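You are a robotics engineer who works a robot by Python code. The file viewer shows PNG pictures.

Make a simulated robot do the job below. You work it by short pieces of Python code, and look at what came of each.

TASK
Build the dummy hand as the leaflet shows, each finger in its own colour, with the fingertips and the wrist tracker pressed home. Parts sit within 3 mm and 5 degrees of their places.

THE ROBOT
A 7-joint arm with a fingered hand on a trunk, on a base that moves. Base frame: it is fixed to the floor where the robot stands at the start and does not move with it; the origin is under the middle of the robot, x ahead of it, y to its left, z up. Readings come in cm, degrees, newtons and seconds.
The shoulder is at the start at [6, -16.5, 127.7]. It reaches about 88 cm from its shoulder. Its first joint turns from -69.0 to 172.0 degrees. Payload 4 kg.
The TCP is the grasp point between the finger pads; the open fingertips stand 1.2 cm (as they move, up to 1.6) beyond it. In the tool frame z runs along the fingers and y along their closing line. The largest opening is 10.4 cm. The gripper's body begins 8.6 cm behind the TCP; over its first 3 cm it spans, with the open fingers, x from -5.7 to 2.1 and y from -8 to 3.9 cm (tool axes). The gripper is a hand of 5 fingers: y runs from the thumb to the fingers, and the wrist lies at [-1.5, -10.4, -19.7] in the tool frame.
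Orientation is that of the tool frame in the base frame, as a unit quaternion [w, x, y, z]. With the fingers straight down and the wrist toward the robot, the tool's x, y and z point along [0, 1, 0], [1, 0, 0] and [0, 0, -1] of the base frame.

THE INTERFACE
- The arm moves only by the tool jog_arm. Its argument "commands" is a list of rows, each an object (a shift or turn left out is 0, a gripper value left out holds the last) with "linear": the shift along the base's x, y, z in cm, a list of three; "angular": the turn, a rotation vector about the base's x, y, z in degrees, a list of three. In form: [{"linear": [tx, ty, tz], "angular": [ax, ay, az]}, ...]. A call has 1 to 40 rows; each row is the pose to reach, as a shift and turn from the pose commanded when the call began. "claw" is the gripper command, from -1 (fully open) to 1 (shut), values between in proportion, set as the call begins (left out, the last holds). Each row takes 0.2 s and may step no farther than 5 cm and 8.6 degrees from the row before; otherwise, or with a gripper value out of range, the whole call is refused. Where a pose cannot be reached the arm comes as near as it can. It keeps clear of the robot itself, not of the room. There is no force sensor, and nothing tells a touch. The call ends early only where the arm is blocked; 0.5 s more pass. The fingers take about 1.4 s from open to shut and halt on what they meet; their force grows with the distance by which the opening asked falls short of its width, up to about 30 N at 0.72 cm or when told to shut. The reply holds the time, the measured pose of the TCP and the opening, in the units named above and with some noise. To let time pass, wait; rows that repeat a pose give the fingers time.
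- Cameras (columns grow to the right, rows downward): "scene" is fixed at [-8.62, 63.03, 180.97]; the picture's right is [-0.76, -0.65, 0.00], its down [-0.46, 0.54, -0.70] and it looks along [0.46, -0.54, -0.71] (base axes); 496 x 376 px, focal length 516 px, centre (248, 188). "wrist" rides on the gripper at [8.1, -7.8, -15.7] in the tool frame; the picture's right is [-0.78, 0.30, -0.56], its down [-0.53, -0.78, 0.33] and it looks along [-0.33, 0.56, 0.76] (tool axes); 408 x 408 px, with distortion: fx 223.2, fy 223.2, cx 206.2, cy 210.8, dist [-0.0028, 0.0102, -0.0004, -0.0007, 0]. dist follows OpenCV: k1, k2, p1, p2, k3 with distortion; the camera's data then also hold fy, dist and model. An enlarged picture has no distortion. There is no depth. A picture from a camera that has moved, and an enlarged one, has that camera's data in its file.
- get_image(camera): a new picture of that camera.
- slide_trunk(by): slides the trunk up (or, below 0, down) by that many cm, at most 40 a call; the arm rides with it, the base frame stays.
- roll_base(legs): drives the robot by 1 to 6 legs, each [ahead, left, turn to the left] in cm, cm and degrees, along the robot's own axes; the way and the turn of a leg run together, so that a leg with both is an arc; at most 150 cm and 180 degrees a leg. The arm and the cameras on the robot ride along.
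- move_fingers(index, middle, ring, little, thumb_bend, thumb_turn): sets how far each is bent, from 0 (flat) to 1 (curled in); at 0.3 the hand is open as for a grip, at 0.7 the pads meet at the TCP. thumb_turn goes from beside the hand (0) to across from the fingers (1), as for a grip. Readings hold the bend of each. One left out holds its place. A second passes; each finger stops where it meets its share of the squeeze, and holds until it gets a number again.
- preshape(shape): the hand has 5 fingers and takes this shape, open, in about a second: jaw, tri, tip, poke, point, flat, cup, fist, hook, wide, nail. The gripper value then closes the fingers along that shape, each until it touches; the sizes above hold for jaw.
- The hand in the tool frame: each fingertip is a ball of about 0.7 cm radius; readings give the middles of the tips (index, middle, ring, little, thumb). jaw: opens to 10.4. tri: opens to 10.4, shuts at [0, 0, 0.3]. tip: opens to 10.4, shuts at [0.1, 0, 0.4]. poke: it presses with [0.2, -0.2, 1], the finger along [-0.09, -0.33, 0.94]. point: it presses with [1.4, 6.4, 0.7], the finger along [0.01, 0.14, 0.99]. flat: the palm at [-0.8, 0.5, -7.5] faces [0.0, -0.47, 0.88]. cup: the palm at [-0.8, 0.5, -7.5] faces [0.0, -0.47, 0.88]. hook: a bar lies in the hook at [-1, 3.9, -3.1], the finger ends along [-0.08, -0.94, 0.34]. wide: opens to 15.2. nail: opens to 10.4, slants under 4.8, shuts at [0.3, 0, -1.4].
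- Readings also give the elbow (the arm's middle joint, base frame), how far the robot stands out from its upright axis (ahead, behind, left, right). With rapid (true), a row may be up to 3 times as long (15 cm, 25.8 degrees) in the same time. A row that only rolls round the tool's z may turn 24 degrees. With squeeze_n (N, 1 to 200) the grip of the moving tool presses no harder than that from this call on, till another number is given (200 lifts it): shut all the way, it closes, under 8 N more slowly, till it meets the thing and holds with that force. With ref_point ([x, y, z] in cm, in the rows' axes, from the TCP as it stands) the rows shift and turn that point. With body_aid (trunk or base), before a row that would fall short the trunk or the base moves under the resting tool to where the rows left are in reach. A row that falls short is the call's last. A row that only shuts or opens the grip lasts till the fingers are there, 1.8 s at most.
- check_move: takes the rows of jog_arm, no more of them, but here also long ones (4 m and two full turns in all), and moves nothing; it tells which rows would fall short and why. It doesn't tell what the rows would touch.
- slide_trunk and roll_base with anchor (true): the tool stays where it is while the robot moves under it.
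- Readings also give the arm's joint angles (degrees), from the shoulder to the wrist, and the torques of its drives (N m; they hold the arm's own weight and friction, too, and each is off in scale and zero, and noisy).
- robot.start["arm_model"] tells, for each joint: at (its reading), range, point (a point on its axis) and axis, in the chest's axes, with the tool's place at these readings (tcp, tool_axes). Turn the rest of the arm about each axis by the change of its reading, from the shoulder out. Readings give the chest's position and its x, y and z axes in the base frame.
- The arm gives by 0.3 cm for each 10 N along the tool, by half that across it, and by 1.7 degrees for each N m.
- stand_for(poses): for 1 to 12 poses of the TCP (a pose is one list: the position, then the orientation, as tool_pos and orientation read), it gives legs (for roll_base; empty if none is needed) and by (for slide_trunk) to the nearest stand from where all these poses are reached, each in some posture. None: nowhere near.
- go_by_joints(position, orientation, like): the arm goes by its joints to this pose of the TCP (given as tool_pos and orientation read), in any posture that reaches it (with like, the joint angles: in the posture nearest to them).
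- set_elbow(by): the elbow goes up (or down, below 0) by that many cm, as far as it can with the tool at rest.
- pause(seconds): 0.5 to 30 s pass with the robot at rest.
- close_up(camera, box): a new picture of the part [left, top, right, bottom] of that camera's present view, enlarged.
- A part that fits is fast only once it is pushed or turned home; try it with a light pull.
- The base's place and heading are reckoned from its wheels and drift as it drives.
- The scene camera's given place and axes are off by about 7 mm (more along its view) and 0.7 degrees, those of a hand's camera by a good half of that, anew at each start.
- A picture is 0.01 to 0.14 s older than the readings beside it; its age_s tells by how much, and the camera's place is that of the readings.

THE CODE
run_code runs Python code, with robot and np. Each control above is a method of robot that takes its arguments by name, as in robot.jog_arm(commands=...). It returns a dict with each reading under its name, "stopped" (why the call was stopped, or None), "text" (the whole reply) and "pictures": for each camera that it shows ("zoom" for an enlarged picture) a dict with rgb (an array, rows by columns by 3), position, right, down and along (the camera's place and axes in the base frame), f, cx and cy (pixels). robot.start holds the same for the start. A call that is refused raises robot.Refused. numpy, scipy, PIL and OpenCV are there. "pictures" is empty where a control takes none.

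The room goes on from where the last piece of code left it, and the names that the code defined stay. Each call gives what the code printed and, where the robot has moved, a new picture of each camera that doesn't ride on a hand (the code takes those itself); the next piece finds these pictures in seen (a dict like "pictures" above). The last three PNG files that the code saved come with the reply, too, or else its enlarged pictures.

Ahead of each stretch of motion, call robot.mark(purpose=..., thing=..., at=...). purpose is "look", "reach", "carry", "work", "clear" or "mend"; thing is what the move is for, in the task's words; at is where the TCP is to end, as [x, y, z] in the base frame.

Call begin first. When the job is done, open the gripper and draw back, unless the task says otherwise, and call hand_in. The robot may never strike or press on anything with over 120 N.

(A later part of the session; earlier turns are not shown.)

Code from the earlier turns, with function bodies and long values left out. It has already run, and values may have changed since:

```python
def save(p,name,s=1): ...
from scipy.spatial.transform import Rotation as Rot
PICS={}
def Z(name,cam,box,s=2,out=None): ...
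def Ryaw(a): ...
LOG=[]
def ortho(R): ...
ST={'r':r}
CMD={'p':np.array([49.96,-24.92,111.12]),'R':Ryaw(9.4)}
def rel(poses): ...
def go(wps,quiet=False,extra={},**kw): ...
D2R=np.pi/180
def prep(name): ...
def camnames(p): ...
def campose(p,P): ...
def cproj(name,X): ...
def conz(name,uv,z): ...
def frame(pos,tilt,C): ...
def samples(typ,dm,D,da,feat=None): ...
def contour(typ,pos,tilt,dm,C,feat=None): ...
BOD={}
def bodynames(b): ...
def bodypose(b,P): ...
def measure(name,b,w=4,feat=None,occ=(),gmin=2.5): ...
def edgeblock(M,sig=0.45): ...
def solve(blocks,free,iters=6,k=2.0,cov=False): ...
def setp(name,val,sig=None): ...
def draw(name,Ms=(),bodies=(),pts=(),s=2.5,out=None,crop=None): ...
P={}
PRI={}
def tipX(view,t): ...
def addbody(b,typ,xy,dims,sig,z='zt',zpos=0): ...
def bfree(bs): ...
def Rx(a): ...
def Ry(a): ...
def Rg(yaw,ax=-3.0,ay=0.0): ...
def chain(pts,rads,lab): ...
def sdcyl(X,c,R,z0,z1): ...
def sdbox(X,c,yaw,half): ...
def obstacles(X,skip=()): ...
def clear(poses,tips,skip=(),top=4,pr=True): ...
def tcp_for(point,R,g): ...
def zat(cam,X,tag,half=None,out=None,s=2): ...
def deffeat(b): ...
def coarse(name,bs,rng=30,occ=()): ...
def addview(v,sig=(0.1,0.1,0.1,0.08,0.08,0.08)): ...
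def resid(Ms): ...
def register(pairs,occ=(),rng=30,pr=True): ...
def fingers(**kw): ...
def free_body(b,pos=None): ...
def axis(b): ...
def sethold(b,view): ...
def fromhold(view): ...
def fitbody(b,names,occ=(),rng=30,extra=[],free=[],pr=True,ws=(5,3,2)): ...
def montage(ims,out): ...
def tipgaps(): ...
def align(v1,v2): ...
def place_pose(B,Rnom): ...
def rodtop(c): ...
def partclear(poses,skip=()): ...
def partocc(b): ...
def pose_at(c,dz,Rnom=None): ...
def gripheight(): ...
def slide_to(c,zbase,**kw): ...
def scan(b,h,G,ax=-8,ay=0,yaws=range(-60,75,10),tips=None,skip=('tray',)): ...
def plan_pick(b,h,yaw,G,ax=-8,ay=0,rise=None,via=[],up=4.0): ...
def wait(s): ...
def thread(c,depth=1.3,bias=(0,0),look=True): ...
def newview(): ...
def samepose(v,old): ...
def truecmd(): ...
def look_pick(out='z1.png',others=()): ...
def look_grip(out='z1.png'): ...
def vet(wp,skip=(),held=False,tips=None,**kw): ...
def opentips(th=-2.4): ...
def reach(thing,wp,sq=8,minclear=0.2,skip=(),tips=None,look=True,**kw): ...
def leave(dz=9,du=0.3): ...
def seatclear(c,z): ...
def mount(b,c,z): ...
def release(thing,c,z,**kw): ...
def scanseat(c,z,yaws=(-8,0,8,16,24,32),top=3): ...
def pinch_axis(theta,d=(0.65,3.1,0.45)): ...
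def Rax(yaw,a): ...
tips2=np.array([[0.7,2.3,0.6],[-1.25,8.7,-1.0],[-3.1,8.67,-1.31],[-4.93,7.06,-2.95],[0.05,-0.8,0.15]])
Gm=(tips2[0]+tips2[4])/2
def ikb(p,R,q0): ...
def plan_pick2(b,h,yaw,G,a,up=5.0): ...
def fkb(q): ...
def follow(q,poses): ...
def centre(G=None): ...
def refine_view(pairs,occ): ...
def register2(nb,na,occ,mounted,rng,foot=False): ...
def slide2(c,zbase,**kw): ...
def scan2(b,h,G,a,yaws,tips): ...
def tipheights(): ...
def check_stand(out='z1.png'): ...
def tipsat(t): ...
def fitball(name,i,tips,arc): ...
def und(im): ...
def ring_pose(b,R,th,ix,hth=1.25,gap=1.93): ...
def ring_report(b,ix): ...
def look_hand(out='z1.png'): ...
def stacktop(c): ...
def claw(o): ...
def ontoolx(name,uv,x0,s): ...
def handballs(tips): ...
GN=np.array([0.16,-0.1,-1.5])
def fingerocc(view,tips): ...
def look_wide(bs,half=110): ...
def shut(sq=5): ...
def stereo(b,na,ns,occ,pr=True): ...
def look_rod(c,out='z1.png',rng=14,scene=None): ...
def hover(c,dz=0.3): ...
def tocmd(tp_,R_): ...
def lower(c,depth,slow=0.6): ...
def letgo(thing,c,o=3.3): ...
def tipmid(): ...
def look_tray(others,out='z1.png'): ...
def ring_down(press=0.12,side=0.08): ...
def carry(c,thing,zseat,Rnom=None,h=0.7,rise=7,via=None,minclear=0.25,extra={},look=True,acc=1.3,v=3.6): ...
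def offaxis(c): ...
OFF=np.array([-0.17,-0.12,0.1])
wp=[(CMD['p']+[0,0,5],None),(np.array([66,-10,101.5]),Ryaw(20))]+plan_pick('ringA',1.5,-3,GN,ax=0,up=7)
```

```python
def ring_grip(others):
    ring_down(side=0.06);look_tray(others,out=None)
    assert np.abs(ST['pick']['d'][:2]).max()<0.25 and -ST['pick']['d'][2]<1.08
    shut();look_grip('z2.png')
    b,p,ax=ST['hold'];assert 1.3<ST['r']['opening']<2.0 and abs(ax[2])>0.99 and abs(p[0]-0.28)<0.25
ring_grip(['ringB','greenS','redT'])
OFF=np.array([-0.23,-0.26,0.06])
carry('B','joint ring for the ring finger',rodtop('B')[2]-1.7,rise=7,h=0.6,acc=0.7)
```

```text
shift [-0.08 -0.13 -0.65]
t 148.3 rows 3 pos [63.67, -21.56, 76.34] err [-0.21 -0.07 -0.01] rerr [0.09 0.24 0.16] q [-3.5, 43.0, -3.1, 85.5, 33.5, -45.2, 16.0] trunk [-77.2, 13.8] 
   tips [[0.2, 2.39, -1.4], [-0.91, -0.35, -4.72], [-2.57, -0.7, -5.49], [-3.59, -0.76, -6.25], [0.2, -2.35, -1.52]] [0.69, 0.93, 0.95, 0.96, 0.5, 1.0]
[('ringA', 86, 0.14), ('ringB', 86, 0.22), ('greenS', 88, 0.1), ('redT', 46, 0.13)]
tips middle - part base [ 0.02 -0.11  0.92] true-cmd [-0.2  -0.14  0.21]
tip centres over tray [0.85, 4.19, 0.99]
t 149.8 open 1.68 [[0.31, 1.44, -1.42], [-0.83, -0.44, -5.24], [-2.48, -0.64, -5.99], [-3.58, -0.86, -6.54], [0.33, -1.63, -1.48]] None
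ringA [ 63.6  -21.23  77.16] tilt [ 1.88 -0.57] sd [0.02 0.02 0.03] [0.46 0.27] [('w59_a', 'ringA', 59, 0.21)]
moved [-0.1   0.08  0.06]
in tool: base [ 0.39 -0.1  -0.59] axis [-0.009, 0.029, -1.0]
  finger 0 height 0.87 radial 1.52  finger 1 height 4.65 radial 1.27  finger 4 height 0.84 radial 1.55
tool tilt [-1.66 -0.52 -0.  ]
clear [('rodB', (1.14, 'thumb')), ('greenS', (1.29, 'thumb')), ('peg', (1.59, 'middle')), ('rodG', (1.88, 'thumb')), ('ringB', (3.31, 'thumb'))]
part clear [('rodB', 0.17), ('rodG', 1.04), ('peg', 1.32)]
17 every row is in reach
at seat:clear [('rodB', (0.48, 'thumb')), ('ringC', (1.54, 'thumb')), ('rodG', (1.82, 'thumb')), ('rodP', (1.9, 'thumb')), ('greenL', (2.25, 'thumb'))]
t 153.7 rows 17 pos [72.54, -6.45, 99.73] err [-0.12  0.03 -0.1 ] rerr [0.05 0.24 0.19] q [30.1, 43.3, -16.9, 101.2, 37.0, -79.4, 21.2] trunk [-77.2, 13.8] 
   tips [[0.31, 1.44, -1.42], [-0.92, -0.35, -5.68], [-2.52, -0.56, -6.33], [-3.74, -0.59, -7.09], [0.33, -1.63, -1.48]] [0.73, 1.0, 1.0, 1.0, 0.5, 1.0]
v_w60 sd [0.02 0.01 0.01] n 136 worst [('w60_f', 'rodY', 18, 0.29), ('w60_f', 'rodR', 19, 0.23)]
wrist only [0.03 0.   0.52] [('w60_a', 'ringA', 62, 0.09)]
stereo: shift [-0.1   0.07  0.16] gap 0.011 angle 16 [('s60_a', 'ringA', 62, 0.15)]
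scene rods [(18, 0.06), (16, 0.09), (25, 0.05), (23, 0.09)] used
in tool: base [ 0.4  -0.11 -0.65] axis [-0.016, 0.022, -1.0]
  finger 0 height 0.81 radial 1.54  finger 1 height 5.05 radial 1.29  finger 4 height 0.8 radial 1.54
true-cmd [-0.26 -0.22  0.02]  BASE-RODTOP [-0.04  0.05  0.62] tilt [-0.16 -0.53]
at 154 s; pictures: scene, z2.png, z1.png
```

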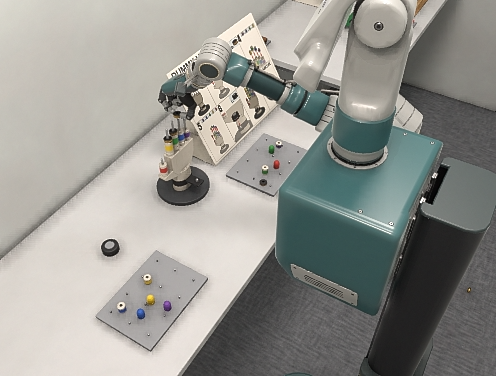

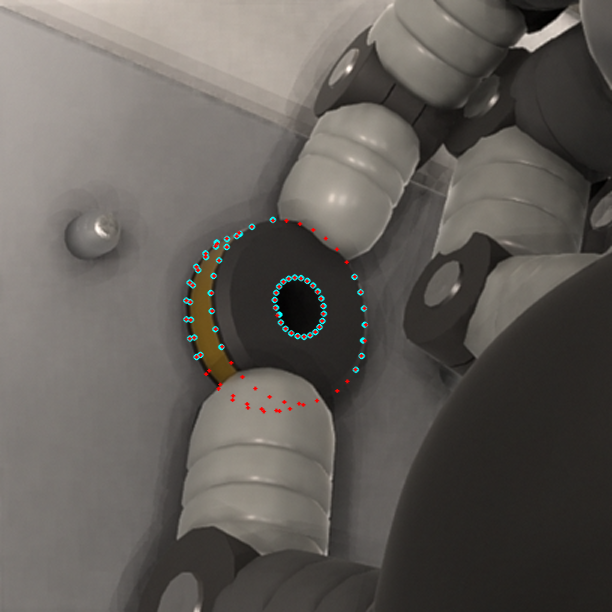

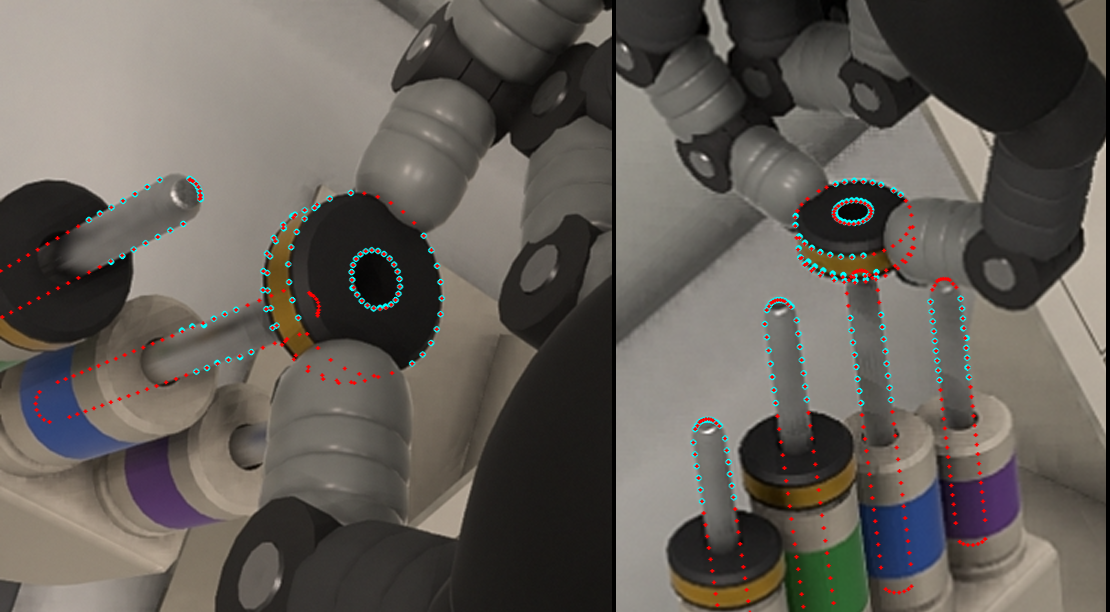

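```python
def lower(c,depth,slow=0.5):
    b=ST['hold'][0];h0=max(0,P[b+'.p'][2]-rodtop(c)[2])
    A=pose_at(c,-depth,ST['Rnom']);d=A[0]-CMD['p'];L=-d[2];zs=[];z=0
    while z<L-1e-6:
        z=min(L,z+(0.25 if z<h0-0.3 else 0.15 if z<h0+slow-0.1 else 0.35));zs.append(z)
    k=max(0.3,h0*0.7)
    poses=[(CMD['p']+np.r_[d[:2]*min(1,z/k),-z],ortho(CMD['R']+(A[1]-CMD['R'])*min(1,z/k))) for z in zs]
    r=robot.jog_arm(commands=rel(poses));ST['r']=r;LOG.append({k:v for k,v in r.items() if k not in('pictures','text')})
    assert r['stopped'] is None,r['text']
    CMD['p'],CMD['R']=poses[-1];print('t',r['time'],'open',r['opening'],r['fingertips'][0],r['fingertips'][4])
b,p,ax=ST['hold'];ST['hold']=(b,p+0.04*np.array([-0.42,0.4,0.81]),ax)
lower('B',1.7);look_rod('B')
```

```text
t 155.9 open 1.65 [0.28, 1.38, -1.38] [0.33, -1.63, -1.48]
v_w61 sd [0.01 0.01 0.01] n 134 worst [('w61_f', 'rodR', 18, 0.28), ('w61_a', 'rodY', 18, 0.22)]
wrist only [ 0.06 -0.   -1.67] [('w61_a', 'ringA', 58, 0.13)]
stereo: shift [-0.03  0.03  0.06] gap 0.002 angle 15 [('s61_a', 'ringA', 58, 0.17)]
scene rods [(10, 0.2), (2, 0.21), (25, 0.1), (23, 0.17)] used
in tool: base [ 0.37 -0.11 -0.63] axis [-0.016, -0.003, -1.0]
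  finger 0 height 0.75 radial 1.5  finger 1 height 5.07 radial 1.23  finger 4 height 0.86 radial 1.52
true-cmd [-0.18 -0.22  0.09]  BASE-RODTOP [ 0.04  0.01 -1.64] tilt [-1.34 -0.18]
at 156 s; pictures: scene, z1.png
```

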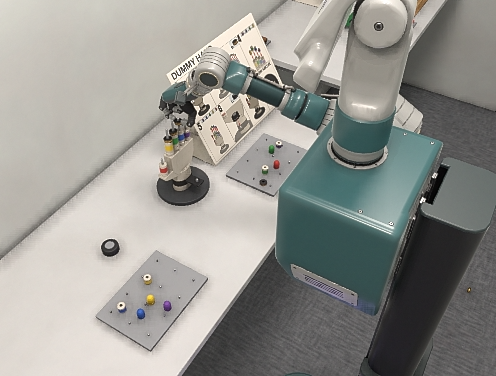

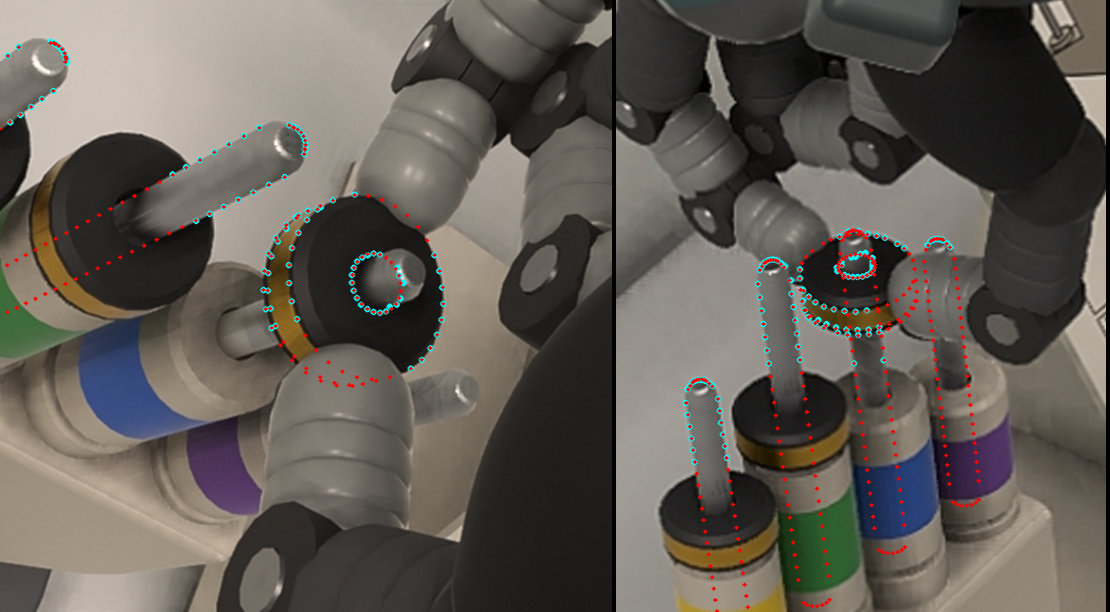

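```python
letgo('joint ring for the ring finger','B')
OFF=np.array([-0.1,-0.15,0.12])
wp=[(CMD['p']+[0,0,4.5],None),(np.array([65,-11,101]),Ryaw(22))]+plan_pick('ringB',1.5,66,GN,ax=0,up=7)
reach('joint ring for the little finger',wp,sq=5,tips=ST['r']['fingertips'],skip=('tray',),blend=[1.5,4,4],vend=(1.5,0.6),look=False)
look_tray([]);save(PICS[ST['view']+'_full'],'z2.png',1.5)
```

```text
t 157.4 open 3.33 [[0.24, 2.39, -1.3], [-0.89, -0.39, -4.82], [-2.51, -0.7, -5.59], [-3.54, -0.95, -6.26], [0.11, -2.57, -1.52]]
clear [('ringB', (0.74, 'thumb')), ('rodB', (0.78, 'middle')), ('peg', (1.25, 'thumb')), ('greenS', (1.28, 'ring')), ('ringA', (2.1, 'thumb'))]
16 every row is in reach
t 161.3 rows 16 pos [54.98, -19.47, 77.01] err [-0.13  0.04  0.03] rerr [-0.06  0.25 -0.01] q [-7.2, 49.5, 0.5, 80.0, 87.7, -64.4, -77.4] trunk [-77.2, 13.8] 
   tips [[0.24, 2.39, -1.3], [-0.92, -0.35, -4.72], [-2.44, -0.72, -5.44], [-3.6, -0.91, -6.21], [0.11, -2.57, -1.52]] [0.69, 0.93, 0.95, 0.96, 0.5, 1.0]
[('ringB', 87, 0.15)]
tips middle - part base [-0.1   0.03  1.5 ] true-cmd [-0.19 -0.14  0.21]
tip centres over tray [1.39, 4.81, 1.61]
at 161 s; pictures: scene, z1.png, z2.png
```

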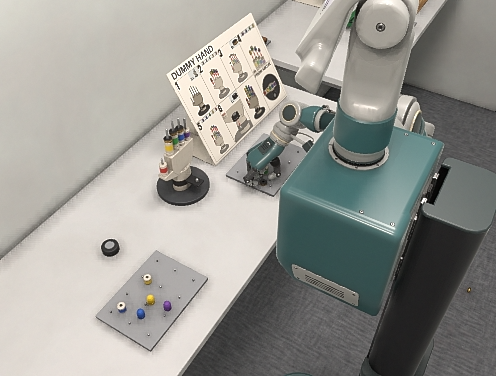

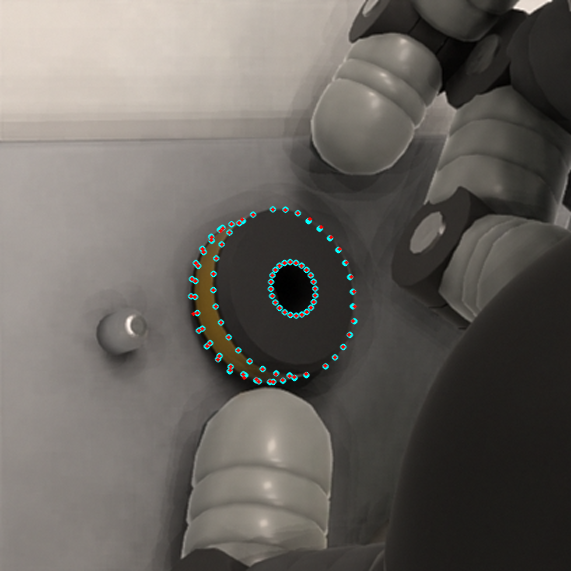

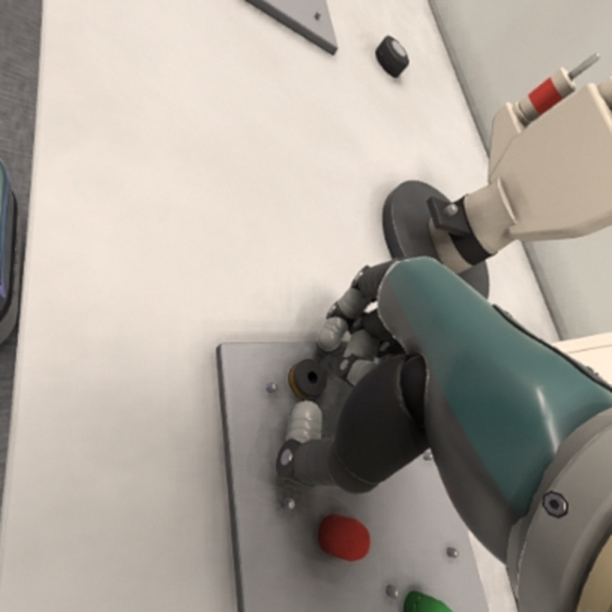

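```python
for th in (55,60,70,90):
    a_=pinch_axis(th)
    for y in (10,25,40):
        R=Rax(y,a_);tp=rodtop('R')+[0,0,-1.0]-R@Gm;q,e=ikb(tp,R,[15,25,-35,105,-30,-70,25])
        print(th,y,q.round(),round(e,2),clear([(tp+[0,0,dz],R) for dz in (0,1,2,3)],tips2,pr=False)[:3])
```

```text
55 10 [ 15.  14. -30.  97. -48. -72.  14.] 0.0 [('redL', (0.21, 'thumb')), ('rodR', (0.59, 'thumb')), ('dummy', (0.78, 'thumb'))]
55 25 [ 11.  24. -31. 105. -36. -61.  11.] 0.0 [('redL', (0.2, 'thumb')), ('dummy', (0.38, 'thumb')), ('rodR', (0.59, 'thumb'))]
55 40 [ 12.  39. -37. 108. -26. -48.  14.] 0.0 [('dummy', (-0.0, 'thumb')), ('redL', (0.2, 'thumb')), ('rodR', (0.59, 'thumb'))]
60 10 [ 15.  13. -31.  95. -53. -72.  14.] 0.0 [('redL', (0.21, 'thumb')), ('rodR', (0.59, 'thumb')), ('dummy', (0.8, 'thumb'))]
60 25 [ 11.  23. -33. 103. -43. -61.  12.] 0.0 [('redL', (0.2, 'thumb')), ('dummy', (0.39, 'thumb')), ('rodR', (0.59, 'thumb'))]
60 40 [ 11.  37. -37. 107. -34. -48.  15.] 0.0 [('dummy', (0.02, 'thumb')), ('redL', (0.2, 'thumb')), ('rodR', (0.59, 'thumb'))]
70 10 [ 15.  11. -34.  89. -64. -73.  15.] 0.0 [('redL', (0.21, 'thumb')), ('rodR', (0.59, 'thumb')), ('dummy', (0.83, 'thumb'))]
70 25 [ 11.  22. -35.  98. -57. -61.  15.] 0.0 [('redL', (0.2, 'thumb')), ('dummy', (0.42, 'thumb')), ('rodR', (0.59, 'thumb'))]
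70 40 [  9.  34. -39. 103. -51. -48.  19.] 0.0 [('dummy', (0.05, 'thumb')), ('redL', (0.2, 'thumb')), ('rodR', (0.59, 'thumb'))]
90 10 [ 17.   9. -39.  75. -82. -76.  17.] 0.0 [('redL', (0.21, 'thumb')), ('rodR', (0.59, 'thumb')), ('dummy', (0.9, 'thumb'))]
90 25 [ 13.  19. -42.  85. -80. -65.  20.] 0.0 [('redL', (0.2, 'thumb')), ('dummy', (0.48, 'thumb')), ('rodR', (0.59, 'thumb'))]
90 40 [ 11.  31. -46.  92. -79. -55.  29.] 0.0 [('dummy', (0.11, 'thumb')), ('redL', (0.2, 'thumb')), ('rodR', (0.59, 'thumb'))]
at 161 s; pictures: none, as the robot has not moved
```

```python
ST['pick']['d'][2]+=0.05
ring_grip([])
OFF=np.array([-0.23,-0.25,0.06])
carry('P','joint ring for the little finger',rodtop('P')[2]-1.7,rise=7,h=0.6,acc=0.7)
```

```text
shift [ 0.15 -0.05 -0.59]
t 162.2 rows 3 pos [55.13, -19.62, 76.4] err [-0.13 -0.06  0.01] rerr [-0.06  0.25 -0.01] q [-6.3, 48.9, -0.2, 78.6, 87.5, -64.3, -78.4] trunk [-77.2, 13.8] 
   tips [[0.18, 2.33, -1.34], [-0.92, -0.35, -4.72], [-2.44, -0.72, -5.44], [-3.6, -0.91, -6.21], [0.11, -2.57, -1.52]] [0.7, 0.93, 0.95, 0.96, 0.5, 1.0]
[('ringB', 87, 0.16)]
tips middle - part base [ 0.09 -0.03  0.89] true-cmd [-0.17 -0.11  0.17]
tip centres over tray [0.8, 4.18, 0.98]
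t 163.7 open 1.59 [[0.26, 1.36, -1.31], [-0.8, -0.32, -5.12], [-2.52, -0.72, -6.03], [-3.61, -0.79, -6.67], [0.26, -1.69, -1.44]] None
ringB [ 54.74 -19.64  77.11] tilt [1.17 0.98] sd [0.02 0.01 0.03] [0.29 0.44] [('w64_a', 'ringB', 61, 0.14)]
moved [-0.09  0.05  0.01]
in tool: base [ 0.34 -0.11 -0.55] axis [-0.01, 0.023, -1.0]
  finger 0 height 0.8 radial 1.46  finger 1 height 4.58 radial 1.14  finger 4 height 0.85 radial 1.6
tool tilt [-1.34 -0.56 -0.  ]
clear [('peg', (0.8, 'thumb')), ('greenS', (0.85, 'ring')), ('rodP', (1.14, 'index')), ('rodB', (1.86, 'thumb')), ('ringA', (2.47, 'thumb'))]
part clear [('rodP', 0.17), ('peg', 0.73), ('rodB', 1.01)]
19 every row is in reach
at seat:clear [('rodP', (0.49, 'index')), ('ringA', (1.1, 'thumb')), ('blueL', (1.51, 'index')), ('purpleL', (1.77, 'thumb')), ('rodB', (1.86, 'thumb'))]
t 167.9 rows 19 pos [72.89, -8.84, 98.05] err [-0.1  -0.04 -0.04] rerr [ 0.07 -0.16  0.19] q [27.6, 44.5, -14.9, 98.7, 38.2, -75.8, 18.1] trunk [-77.2, 13.8] 
   tips [[0.31, 1.52, -1.23], [-0.79, -0.26, -5.68], [-2.47, -0.56, -6.25], [-3.6, -0.6, -6.97], [0.26, -1.69, -1.44]] [0.73, 1.0, 1.0, 1.0, 0.5, 1.0]
v_w65 sd [0.01 0.01 0.01] n 181 worst [('w65_f', 'rodR', 19, 0.69), ('w65_f', 'foot', 28, 0.32)]
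wrist only [0.04 0.05 0.52] [('w65_a', 'ringB', 64, 0.07)]
stereo: shift [-0.1   0.06  0.14] gap 0.033 angle 16 [('s65_a', 'ringB', 65, 0.2)]
scene rods [(14, 0.15), (23, 0.09), (25, 0.11), (23, 0.12)] used
in tool: base [ 0.38 -0.12 -0.58] axis [-0.02, 0.028, -0.999]
  finger 0 height 0.7 radial 1.62  finger 1 height 5.12 radial 1.1  finger 4 height 0.82 radial 1.6
true-cmd [-0.24 -0.2   0.03]  BASE-RODTOP [-0.02  0.08  0.6 ] tilt [ 0.14 -0.58]
at 168 s; pictures: scene, z2.png, z1.png
```

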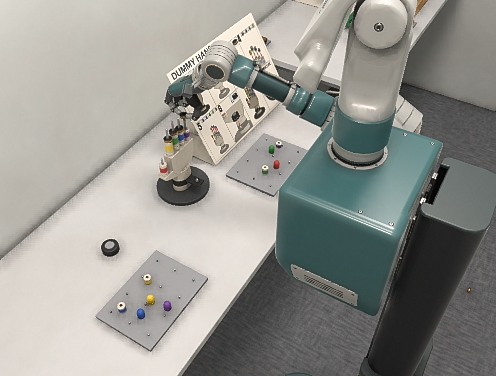

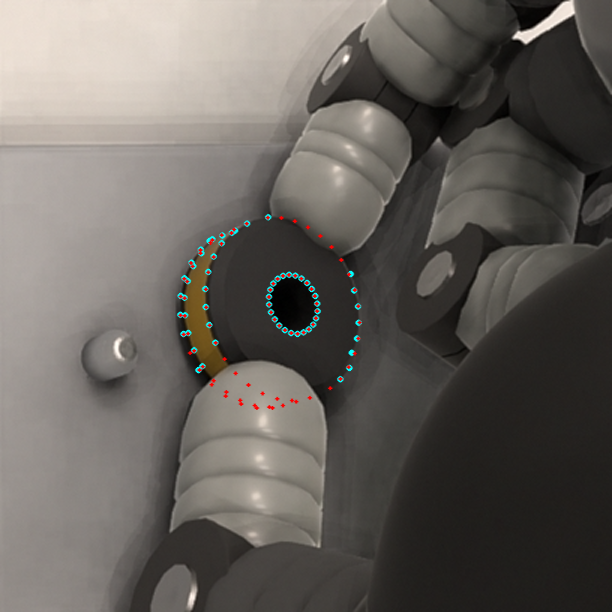

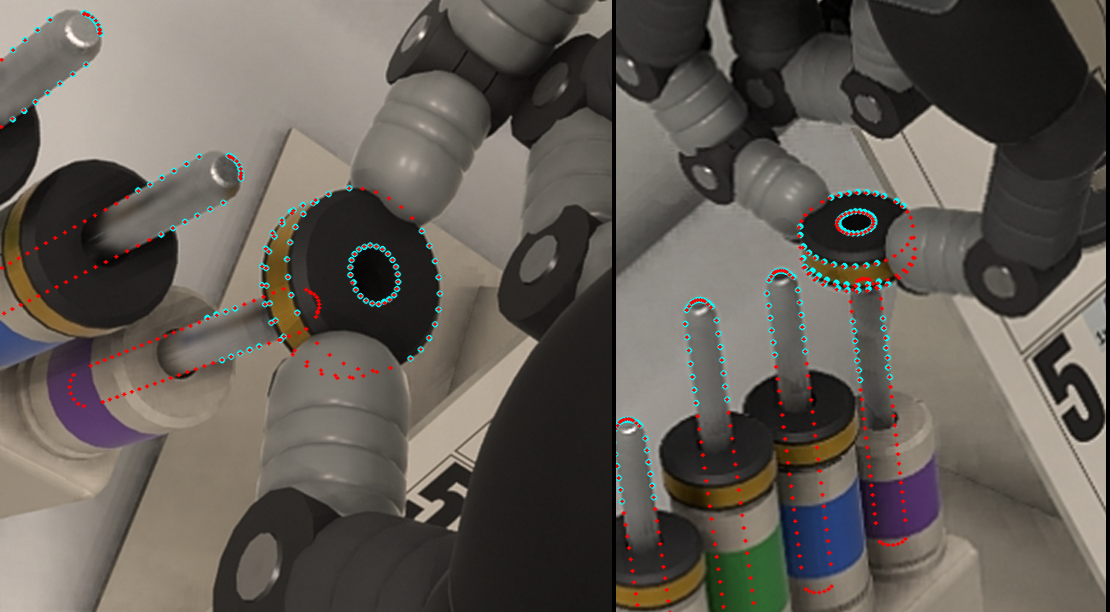

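```python
import inspect
b,p,ax=ST['hold'];ST['hold']=(b,p+0.04*np.array([-0.42,0.4,0.81]),ax)
robot.mark(purpose='carry',thing='joint ring for the little finger',at=[float(x) for x in pose_at('P',-1.7,ST['Rnom'])[0]])
print(stacktop('P'),rodtop('P'))
lower('P',1.7);look_rod('P')
```

```text
94.76548075925268 [72.59 -8.73 98.09]
t 170.2 open 1.49 [0.31, 1.52, -1.23] [0.26, -1.69, -1.44]
v_w66 sd [0.01 0.01 0.01] n 147 worst [('w66_f', 'rodR', 18, 0.34), ('w66_f', 'foot', 29, 0.25)]
wrist only [-0.01 -0.04 -1.76] [('w66_a', 'ringB', 58, 0.14)]
stereo: shift [-0.03  0.04  0.06] gap 0.028 angle 14 [('s66_a', 'ringB', 63, 0.29)]
scene rods [(23, 0.14), (25, 0.11), (23, 0.14)] used
in tool: base [ 0.34 -0.08 -0.51] axis [-0.016, 0.03, -0.999]
  finger 0 height 0.76 radial 1.57  finger 1 height 5.18 radial 1.1  finger 4 height 0.88 radial 1.64
true-cmd [-0.29 -0.25  0.05]  BASE-RODTOP [-0.03 -0.03 -1.73] tilt [0.41 0.28]
at 170 s; pictures: scene, z1.png
```

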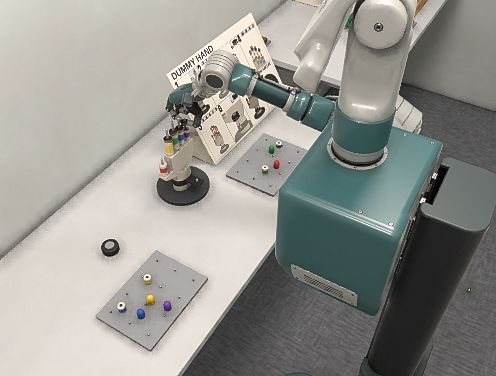

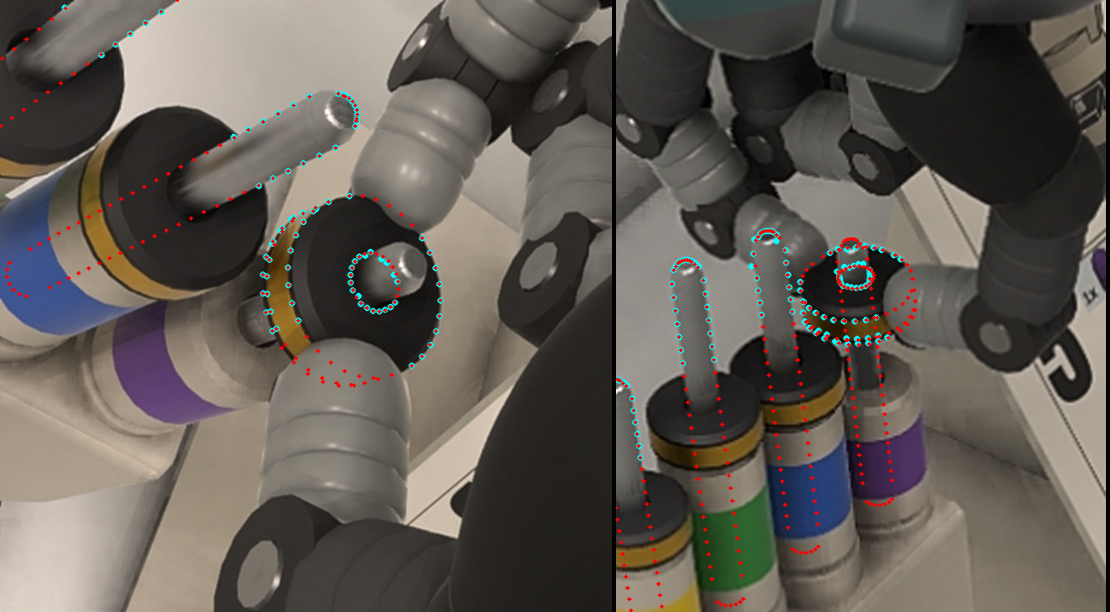

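```python
letgo('joint ring for the little finger','P');check_stand()
```

```text
t 171.7 open 3.29 [[0.21, 2.45, -1.46], [-0.83, -0.28, -4.81], [-2.42, -0.73, -5.87], [-3.63, -0.85, -6.47], [0.24, -2.47, -1.44]]
[('rodP', 21, 0.12), ('rodB', 23, 0.08), ('rodG', 25, 0.13), ('rodY', 23, 0.07), ('rodR', 19, 0.16), ('greenL', 28, 0.13), ('purpleL', 28, 0.22), ('blueL', 28, 0.13), ('yellowL', 48, 0.33), ('ringA', 21, 0.19), ('ringB', 20, 0.39), ('ringC', 31, 0.23), ('ringD', 34, 0.38), ('redL', 48, 0.27)]
at 172 s; pictures: scene, z1.png
```

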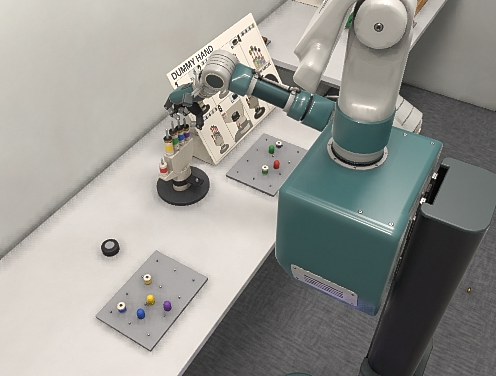

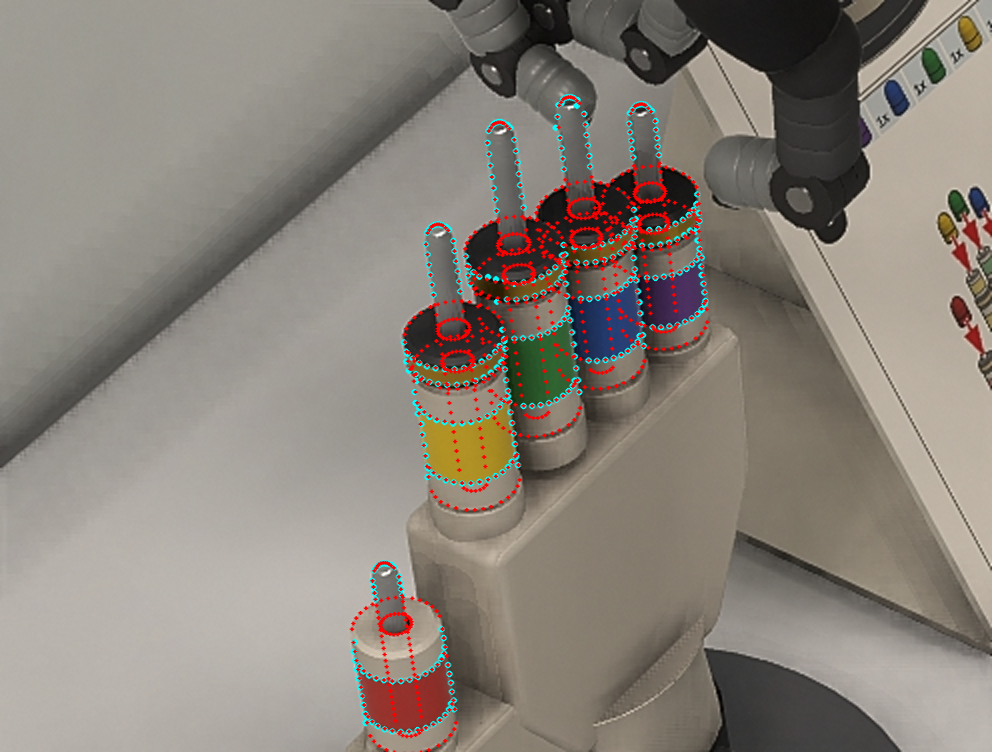

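```python
Z('s_floor2','scene',[448,274,488,304],2,'z1.png')
Z('s_floor3','scene',[330,190,496,376],2,'z2.png')
print(robot.start['arm_model'])
```

```text
{'at': [-28.33, 55.0, 61.12, 126.28, 73.87, -91.68, 4.46], 'range': [[-66.0, 170.0], [-23.0, 147.0], [-147.0, 147.0], [2.0, 144.0], [-164.0, 164.0], [-115.0, 115.0], [-172.0, 172.0]], 'point': [[5.94, -9.0, 0.03], [5.94, -16.0, 0.06], [3.17, -24.38, -5.06], [-1.78, -44.92, -16.2], [6.66, -46.0, -10.15], [23.58, -44.2, 3.41], [26.9, -44.23, -0.98]], 'axis': [[0.0, -1.0, 0.0039], [-0.8804, 0.0018, 0.4742], [-0.2719, -0.8211, -0.5018], [-0.5833, -0.274, 0.7646], [0.7779, 0.0824, 0.623], [0.0624, -0.9966, 0.0538], [0.6023, -0.0054, -0.7983]], 'slides': [False, False, False, False, False, False, False], 'tcp': [34.04, -42.84, -16.32], 'tool_axes': [[-0.0004, 1.0, -0.007], [1.0, 0.0004, 0.0006], [0.0006, -0.007, -1.0]]}
at 172 s; pictures: z1.png, z2.png
```

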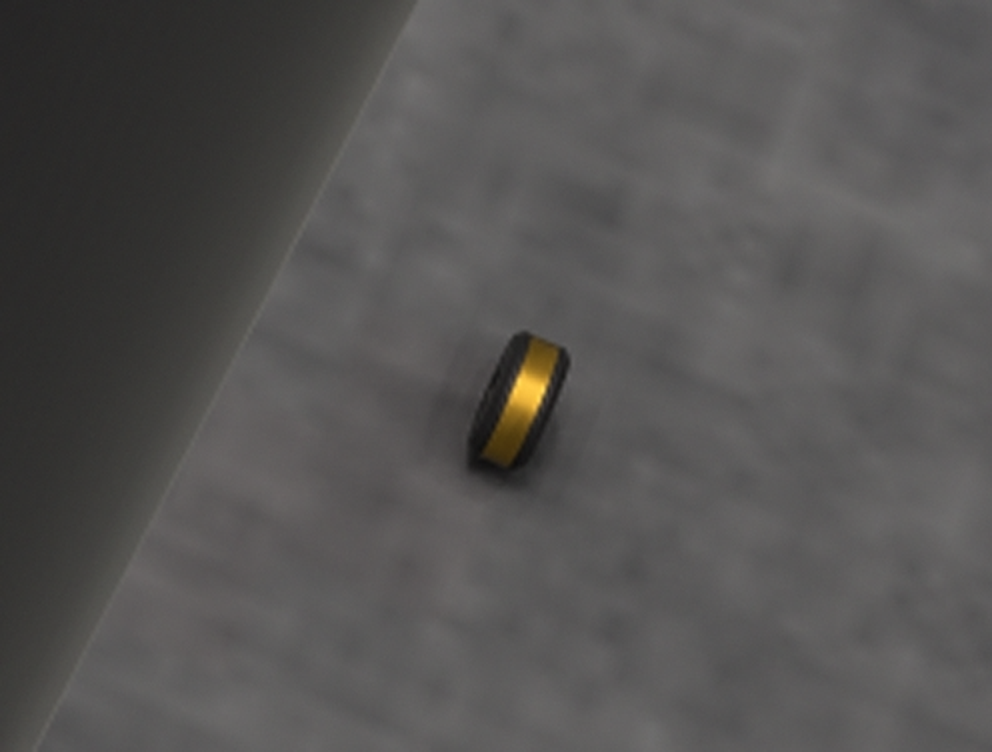

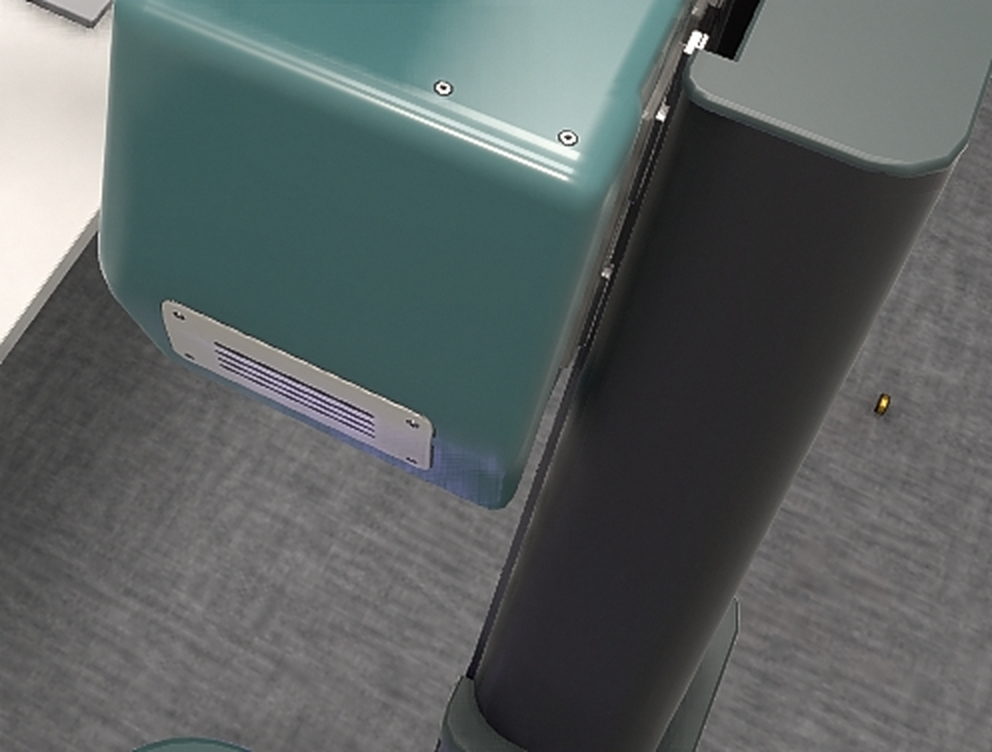

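```python
import cv2
from PIL import Image
def gridimg(p,out,s=2.4):
    im=np.array(Image.fromarray(p['rgb'].astype('uint8')).resize((int(496*s),int(376*s)),Image.LANCZOS)).copy()
    for x in range(-80,121,20):
        for y in range(-200,81,20):
            u=cproj('s_full',np.array([x,y,0.]))[0]*s
            if 0<u[0]<im.shape[1] and 0<u[1]<im.shape[0]:
                cv2.circle(im,(int(u[0]),int(u[1])),3,(255,0,0),-1);cv2.putText(im,f'{x},{y}',(int(u[0])+4,int(u[1])-3),0,0.4,(255,255,0),1)
    Image.fromarray(im).save(out)
gridimg(robot.start['pictures']['scene'],'z1.png')
r=robot.get_image(camera='scene');gridimg(r['pictures']['scene'],'z2.png')
print(conz('s_floor2',(258,200),1.085))
```

```text
[ -1.96 -85.27   1.09]
at 172 s; pictures: z1.png, z2.png
```

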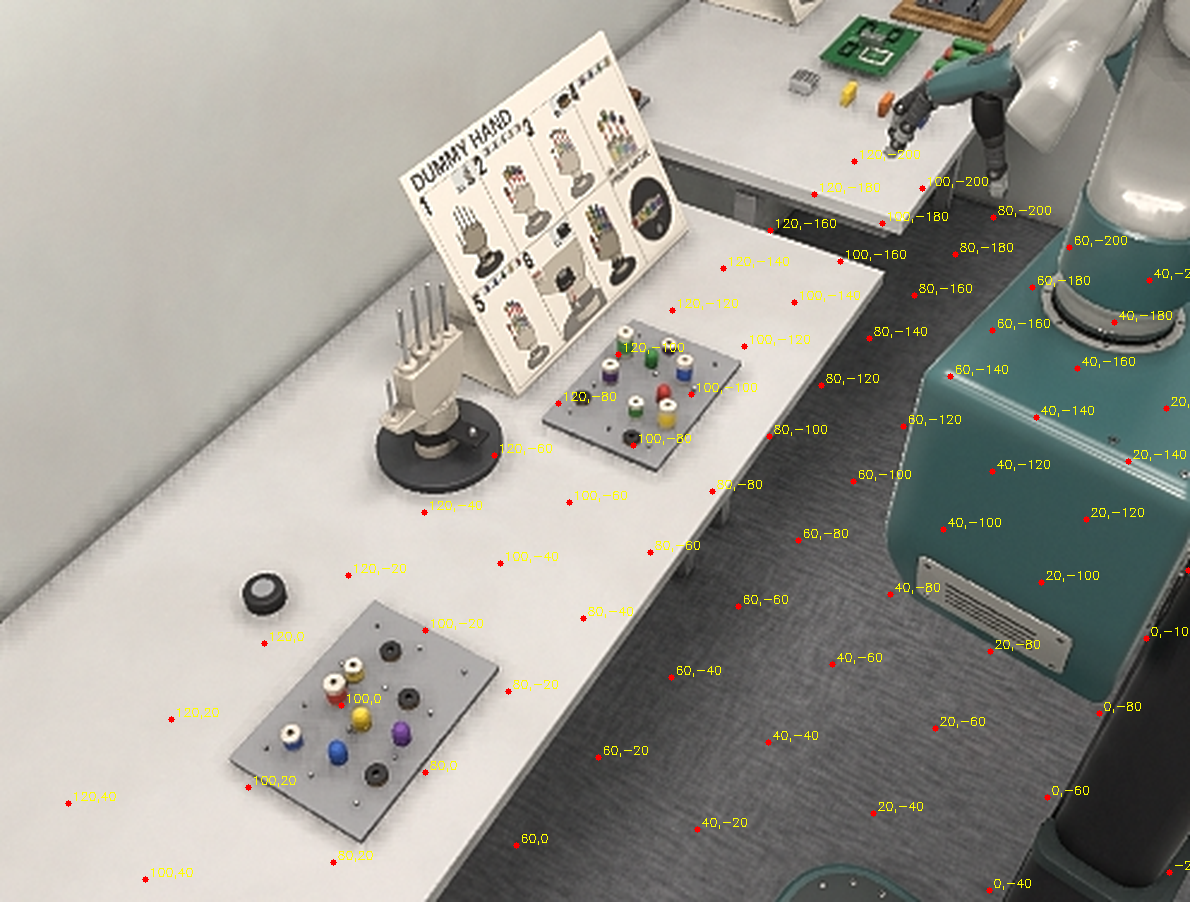

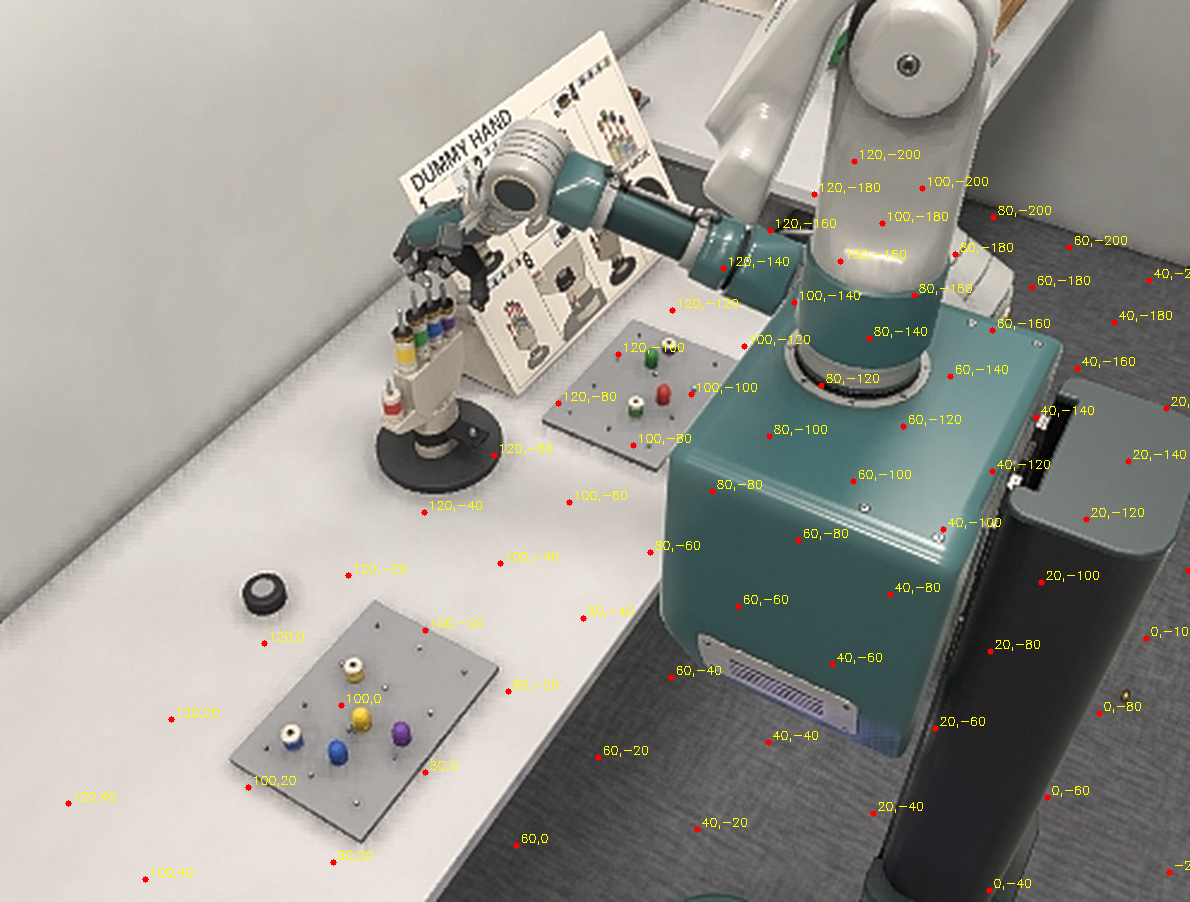

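```python
print(BOD['ringE'],BOD['ringB'],P['ringE.p'],P.get('ringE.t'),PRI.get('ringE.t'),P[BOD['ringE']['dims']])
import dis
setp('ringE.t',[0,90],20);print(axis('ringE'))
setp('ringE.t',[30,80],20);print(axis('ringE'))
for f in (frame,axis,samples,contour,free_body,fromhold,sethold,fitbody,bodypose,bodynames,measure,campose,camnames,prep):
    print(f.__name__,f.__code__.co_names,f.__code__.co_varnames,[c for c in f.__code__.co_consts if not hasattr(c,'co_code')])
```

```text
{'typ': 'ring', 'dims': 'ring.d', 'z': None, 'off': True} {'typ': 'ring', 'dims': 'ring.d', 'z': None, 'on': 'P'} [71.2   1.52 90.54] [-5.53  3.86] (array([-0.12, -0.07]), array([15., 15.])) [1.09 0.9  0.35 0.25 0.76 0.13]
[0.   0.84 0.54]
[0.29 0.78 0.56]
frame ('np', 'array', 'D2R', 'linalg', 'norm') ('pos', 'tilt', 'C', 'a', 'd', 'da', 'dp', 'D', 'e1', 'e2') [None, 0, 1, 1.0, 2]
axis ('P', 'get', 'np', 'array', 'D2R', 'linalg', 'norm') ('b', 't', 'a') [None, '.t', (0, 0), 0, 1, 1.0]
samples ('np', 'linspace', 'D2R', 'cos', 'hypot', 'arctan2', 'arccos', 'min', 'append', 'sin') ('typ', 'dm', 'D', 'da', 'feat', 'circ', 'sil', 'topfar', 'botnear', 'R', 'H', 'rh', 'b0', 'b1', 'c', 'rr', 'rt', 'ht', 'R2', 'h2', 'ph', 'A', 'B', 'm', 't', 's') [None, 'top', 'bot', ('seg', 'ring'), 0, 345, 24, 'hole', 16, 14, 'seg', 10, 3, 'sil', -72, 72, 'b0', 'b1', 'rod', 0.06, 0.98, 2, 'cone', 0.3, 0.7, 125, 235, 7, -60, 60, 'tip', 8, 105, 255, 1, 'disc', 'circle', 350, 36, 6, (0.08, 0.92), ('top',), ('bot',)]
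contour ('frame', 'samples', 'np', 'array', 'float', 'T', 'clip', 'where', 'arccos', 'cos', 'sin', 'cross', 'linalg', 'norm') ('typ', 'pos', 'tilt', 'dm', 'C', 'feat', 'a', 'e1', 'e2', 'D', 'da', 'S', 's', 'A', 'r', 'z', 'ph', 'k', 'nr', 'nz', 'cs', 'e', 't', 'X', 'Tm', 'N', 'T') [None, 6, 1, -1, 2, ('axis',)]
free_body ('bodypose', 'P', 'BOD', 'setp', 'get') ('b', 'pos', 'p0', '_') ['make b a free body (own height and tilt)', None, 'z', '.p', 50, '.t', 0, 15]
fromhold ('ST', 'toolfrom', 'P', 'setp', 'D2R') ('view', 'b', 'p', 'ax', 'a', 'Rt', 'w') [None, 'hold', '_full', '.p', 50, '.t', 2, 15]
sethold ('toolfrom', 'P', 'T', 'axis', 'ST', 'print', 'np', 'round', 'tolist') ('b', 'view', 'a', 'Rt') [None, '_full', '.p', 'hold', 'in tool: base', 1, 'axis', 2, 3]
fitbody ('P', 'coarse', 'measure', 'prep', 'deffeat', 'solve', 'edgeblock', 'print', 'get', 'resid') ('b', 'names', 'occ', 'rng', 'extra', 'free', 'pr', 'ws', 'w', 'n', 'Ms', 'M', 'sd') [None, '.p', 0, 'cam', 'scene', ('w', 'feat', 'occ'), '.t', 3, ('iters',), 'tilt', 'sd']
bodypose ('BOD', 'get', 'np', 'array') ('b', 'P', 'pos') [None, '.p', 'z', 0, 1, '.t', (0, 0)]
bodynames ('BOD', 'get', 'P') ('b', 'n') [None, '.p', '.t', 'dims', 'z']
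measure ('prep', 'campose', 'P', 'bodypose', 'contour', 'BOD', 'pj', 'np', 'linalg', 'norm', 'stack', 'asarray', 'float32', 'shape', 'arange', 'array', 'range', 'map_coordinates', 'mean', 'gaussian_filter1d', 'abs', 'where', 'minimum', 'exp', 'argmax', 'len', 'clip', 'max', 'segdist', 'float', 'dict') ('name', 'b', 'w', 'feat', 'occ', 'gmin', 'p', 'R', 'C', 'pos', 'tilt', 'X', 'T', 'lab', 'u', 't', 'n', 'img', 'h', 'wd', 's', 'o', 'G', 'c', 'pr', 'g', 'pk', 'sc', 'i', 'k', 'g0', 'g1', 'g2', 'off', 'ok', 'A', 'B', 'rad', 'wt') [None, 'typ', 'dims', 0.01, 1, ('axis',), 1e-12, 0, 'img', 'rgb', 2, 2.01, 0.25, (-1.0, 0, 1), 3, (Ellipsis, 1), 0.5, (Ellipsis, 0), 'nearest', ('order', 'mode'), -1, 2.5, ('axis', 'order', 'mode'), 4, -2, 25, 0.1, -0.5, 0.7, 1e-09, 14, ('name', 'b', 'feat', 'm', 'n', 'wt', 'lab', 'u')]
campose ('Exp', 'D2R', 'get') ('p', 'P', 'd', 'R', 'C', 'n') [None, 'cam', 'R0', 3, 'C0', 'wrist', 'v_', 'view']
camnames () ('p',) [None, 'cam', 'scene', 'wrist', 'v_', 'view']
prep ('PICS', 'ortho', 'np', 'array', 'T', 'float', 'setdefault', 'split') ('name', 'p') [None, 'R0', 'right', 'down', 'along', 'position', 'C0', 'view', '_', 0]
at 172 s; pictures: none, as the robot has not moved
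```

```python
frame0,axis0=frame,axis
def azel(t): 
    az,el=t[0]*D2R,t[1]*D2R;return np.array([np.cos(el)*np.cos(az),np.cos(el)*np.sin(az),np.sin(el)])
def frame(pos,tilt,C):
    if len(tilt)==2: return frame0(pos,tilt,C)
    a=azel(tilt);d=C-pos;da=d@a;dp=d-da*a;D=np.linalg.norm(dp);e1=dp/D
    return a,e1,np.cross(a,e1),D,da
def axis(b):
    t=P.get(b+'.t',(0,0));return azel(t) if len(t)==3 else axis0(b)
print(frame0(np.zeros(3),[0,0],np.array([3,4,5.])),frame(np.zeros(3),[0,90,0],np.array([3,4,5.])))
X=conz('s_floor2',(259,200),1.085)
best=[]
for az in (-20,-10,0,10,20):
    setp('ringE.t',[az,0,0],[20,1e-3,1e-3]);setp('ringE.p',X-0.45*axis('ringE')+[0,0,0],[50,50,1e-3])
    for w in (3,2,2):
        M=measure('s_floor2','ringE',w=w*2,feat=('sil','b0','b1','top','bot'),gmin=1)
        sd=solve([edgeblock(M)],['ringE.p','ringE.t'],iters=3)
    print(az,P['ringE.p']+0.45*axis('ringE'),P['ringE.t'],resid([M]),sd)
draw('s_floor2',[M],s=5,out='z1.png',crop=(1000,650,1600,1350))
```

```text
(array([0., 0., 1.]), array([0.6, 0.8, 0. ]), array([-0.8,  0.6,  0. ]), np.float64(5.0), np.float64(5.0)) (array([0., 0., 1.]), array([0.6, 0.8, 0. ]), array([-0.8,  0.6,  0. ]), np.float64(5.0), np.float64(5.0))
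-20 [ -1.96 -85.29   1.08] [-13.89  -0.     0.  ] [('s_floor2', 'ringE', 59, 1.17)] {'ringE.p': array([0.  , 0.01, 0.  ]), 'ringE.t': array([0.27, 0.  , 0.  ])}
-10 [ -2.01 -85.33   1.09] [-8.63 -0.    0.  ] [('s_floor2', 'ringE', 63, 0.92)] {'ringE.p': array([0.  , 0.01, 0.  ]), 'ringE.t': array([0.26, 0.  , 0.  ])}
0 [ -2.   -85.29   1.08] [8.26 0.   0.  ] [('s_floor2', 'ringE', 64, 0.14)] {'ringE.p': array([0.  , 0.01, 0.  ]), 'ringE.t': array([0.16, 0.  , 0.  ])}
10 [ -2.   -85.29   1.08] [8.27 0.   0.  ] [('s_floor2', 'ringE', 64, 0.14)] {'ringE.p': array([0.  , 0.01, 0.  ]), 'ringE.t': array([0.16, 0.  , 0.  ])}
20 [ -2.   -85.28   1.08] [8.35 0.   0.  ] [('s_floor2', 'ringE', 64, 0.16)] {'ringE.p': array([0.  , 0.01, 0.  ]), 'ringE.t': array([0.17, 0.  , 0.  ])}
at 172 s; pictures: z1.png
```

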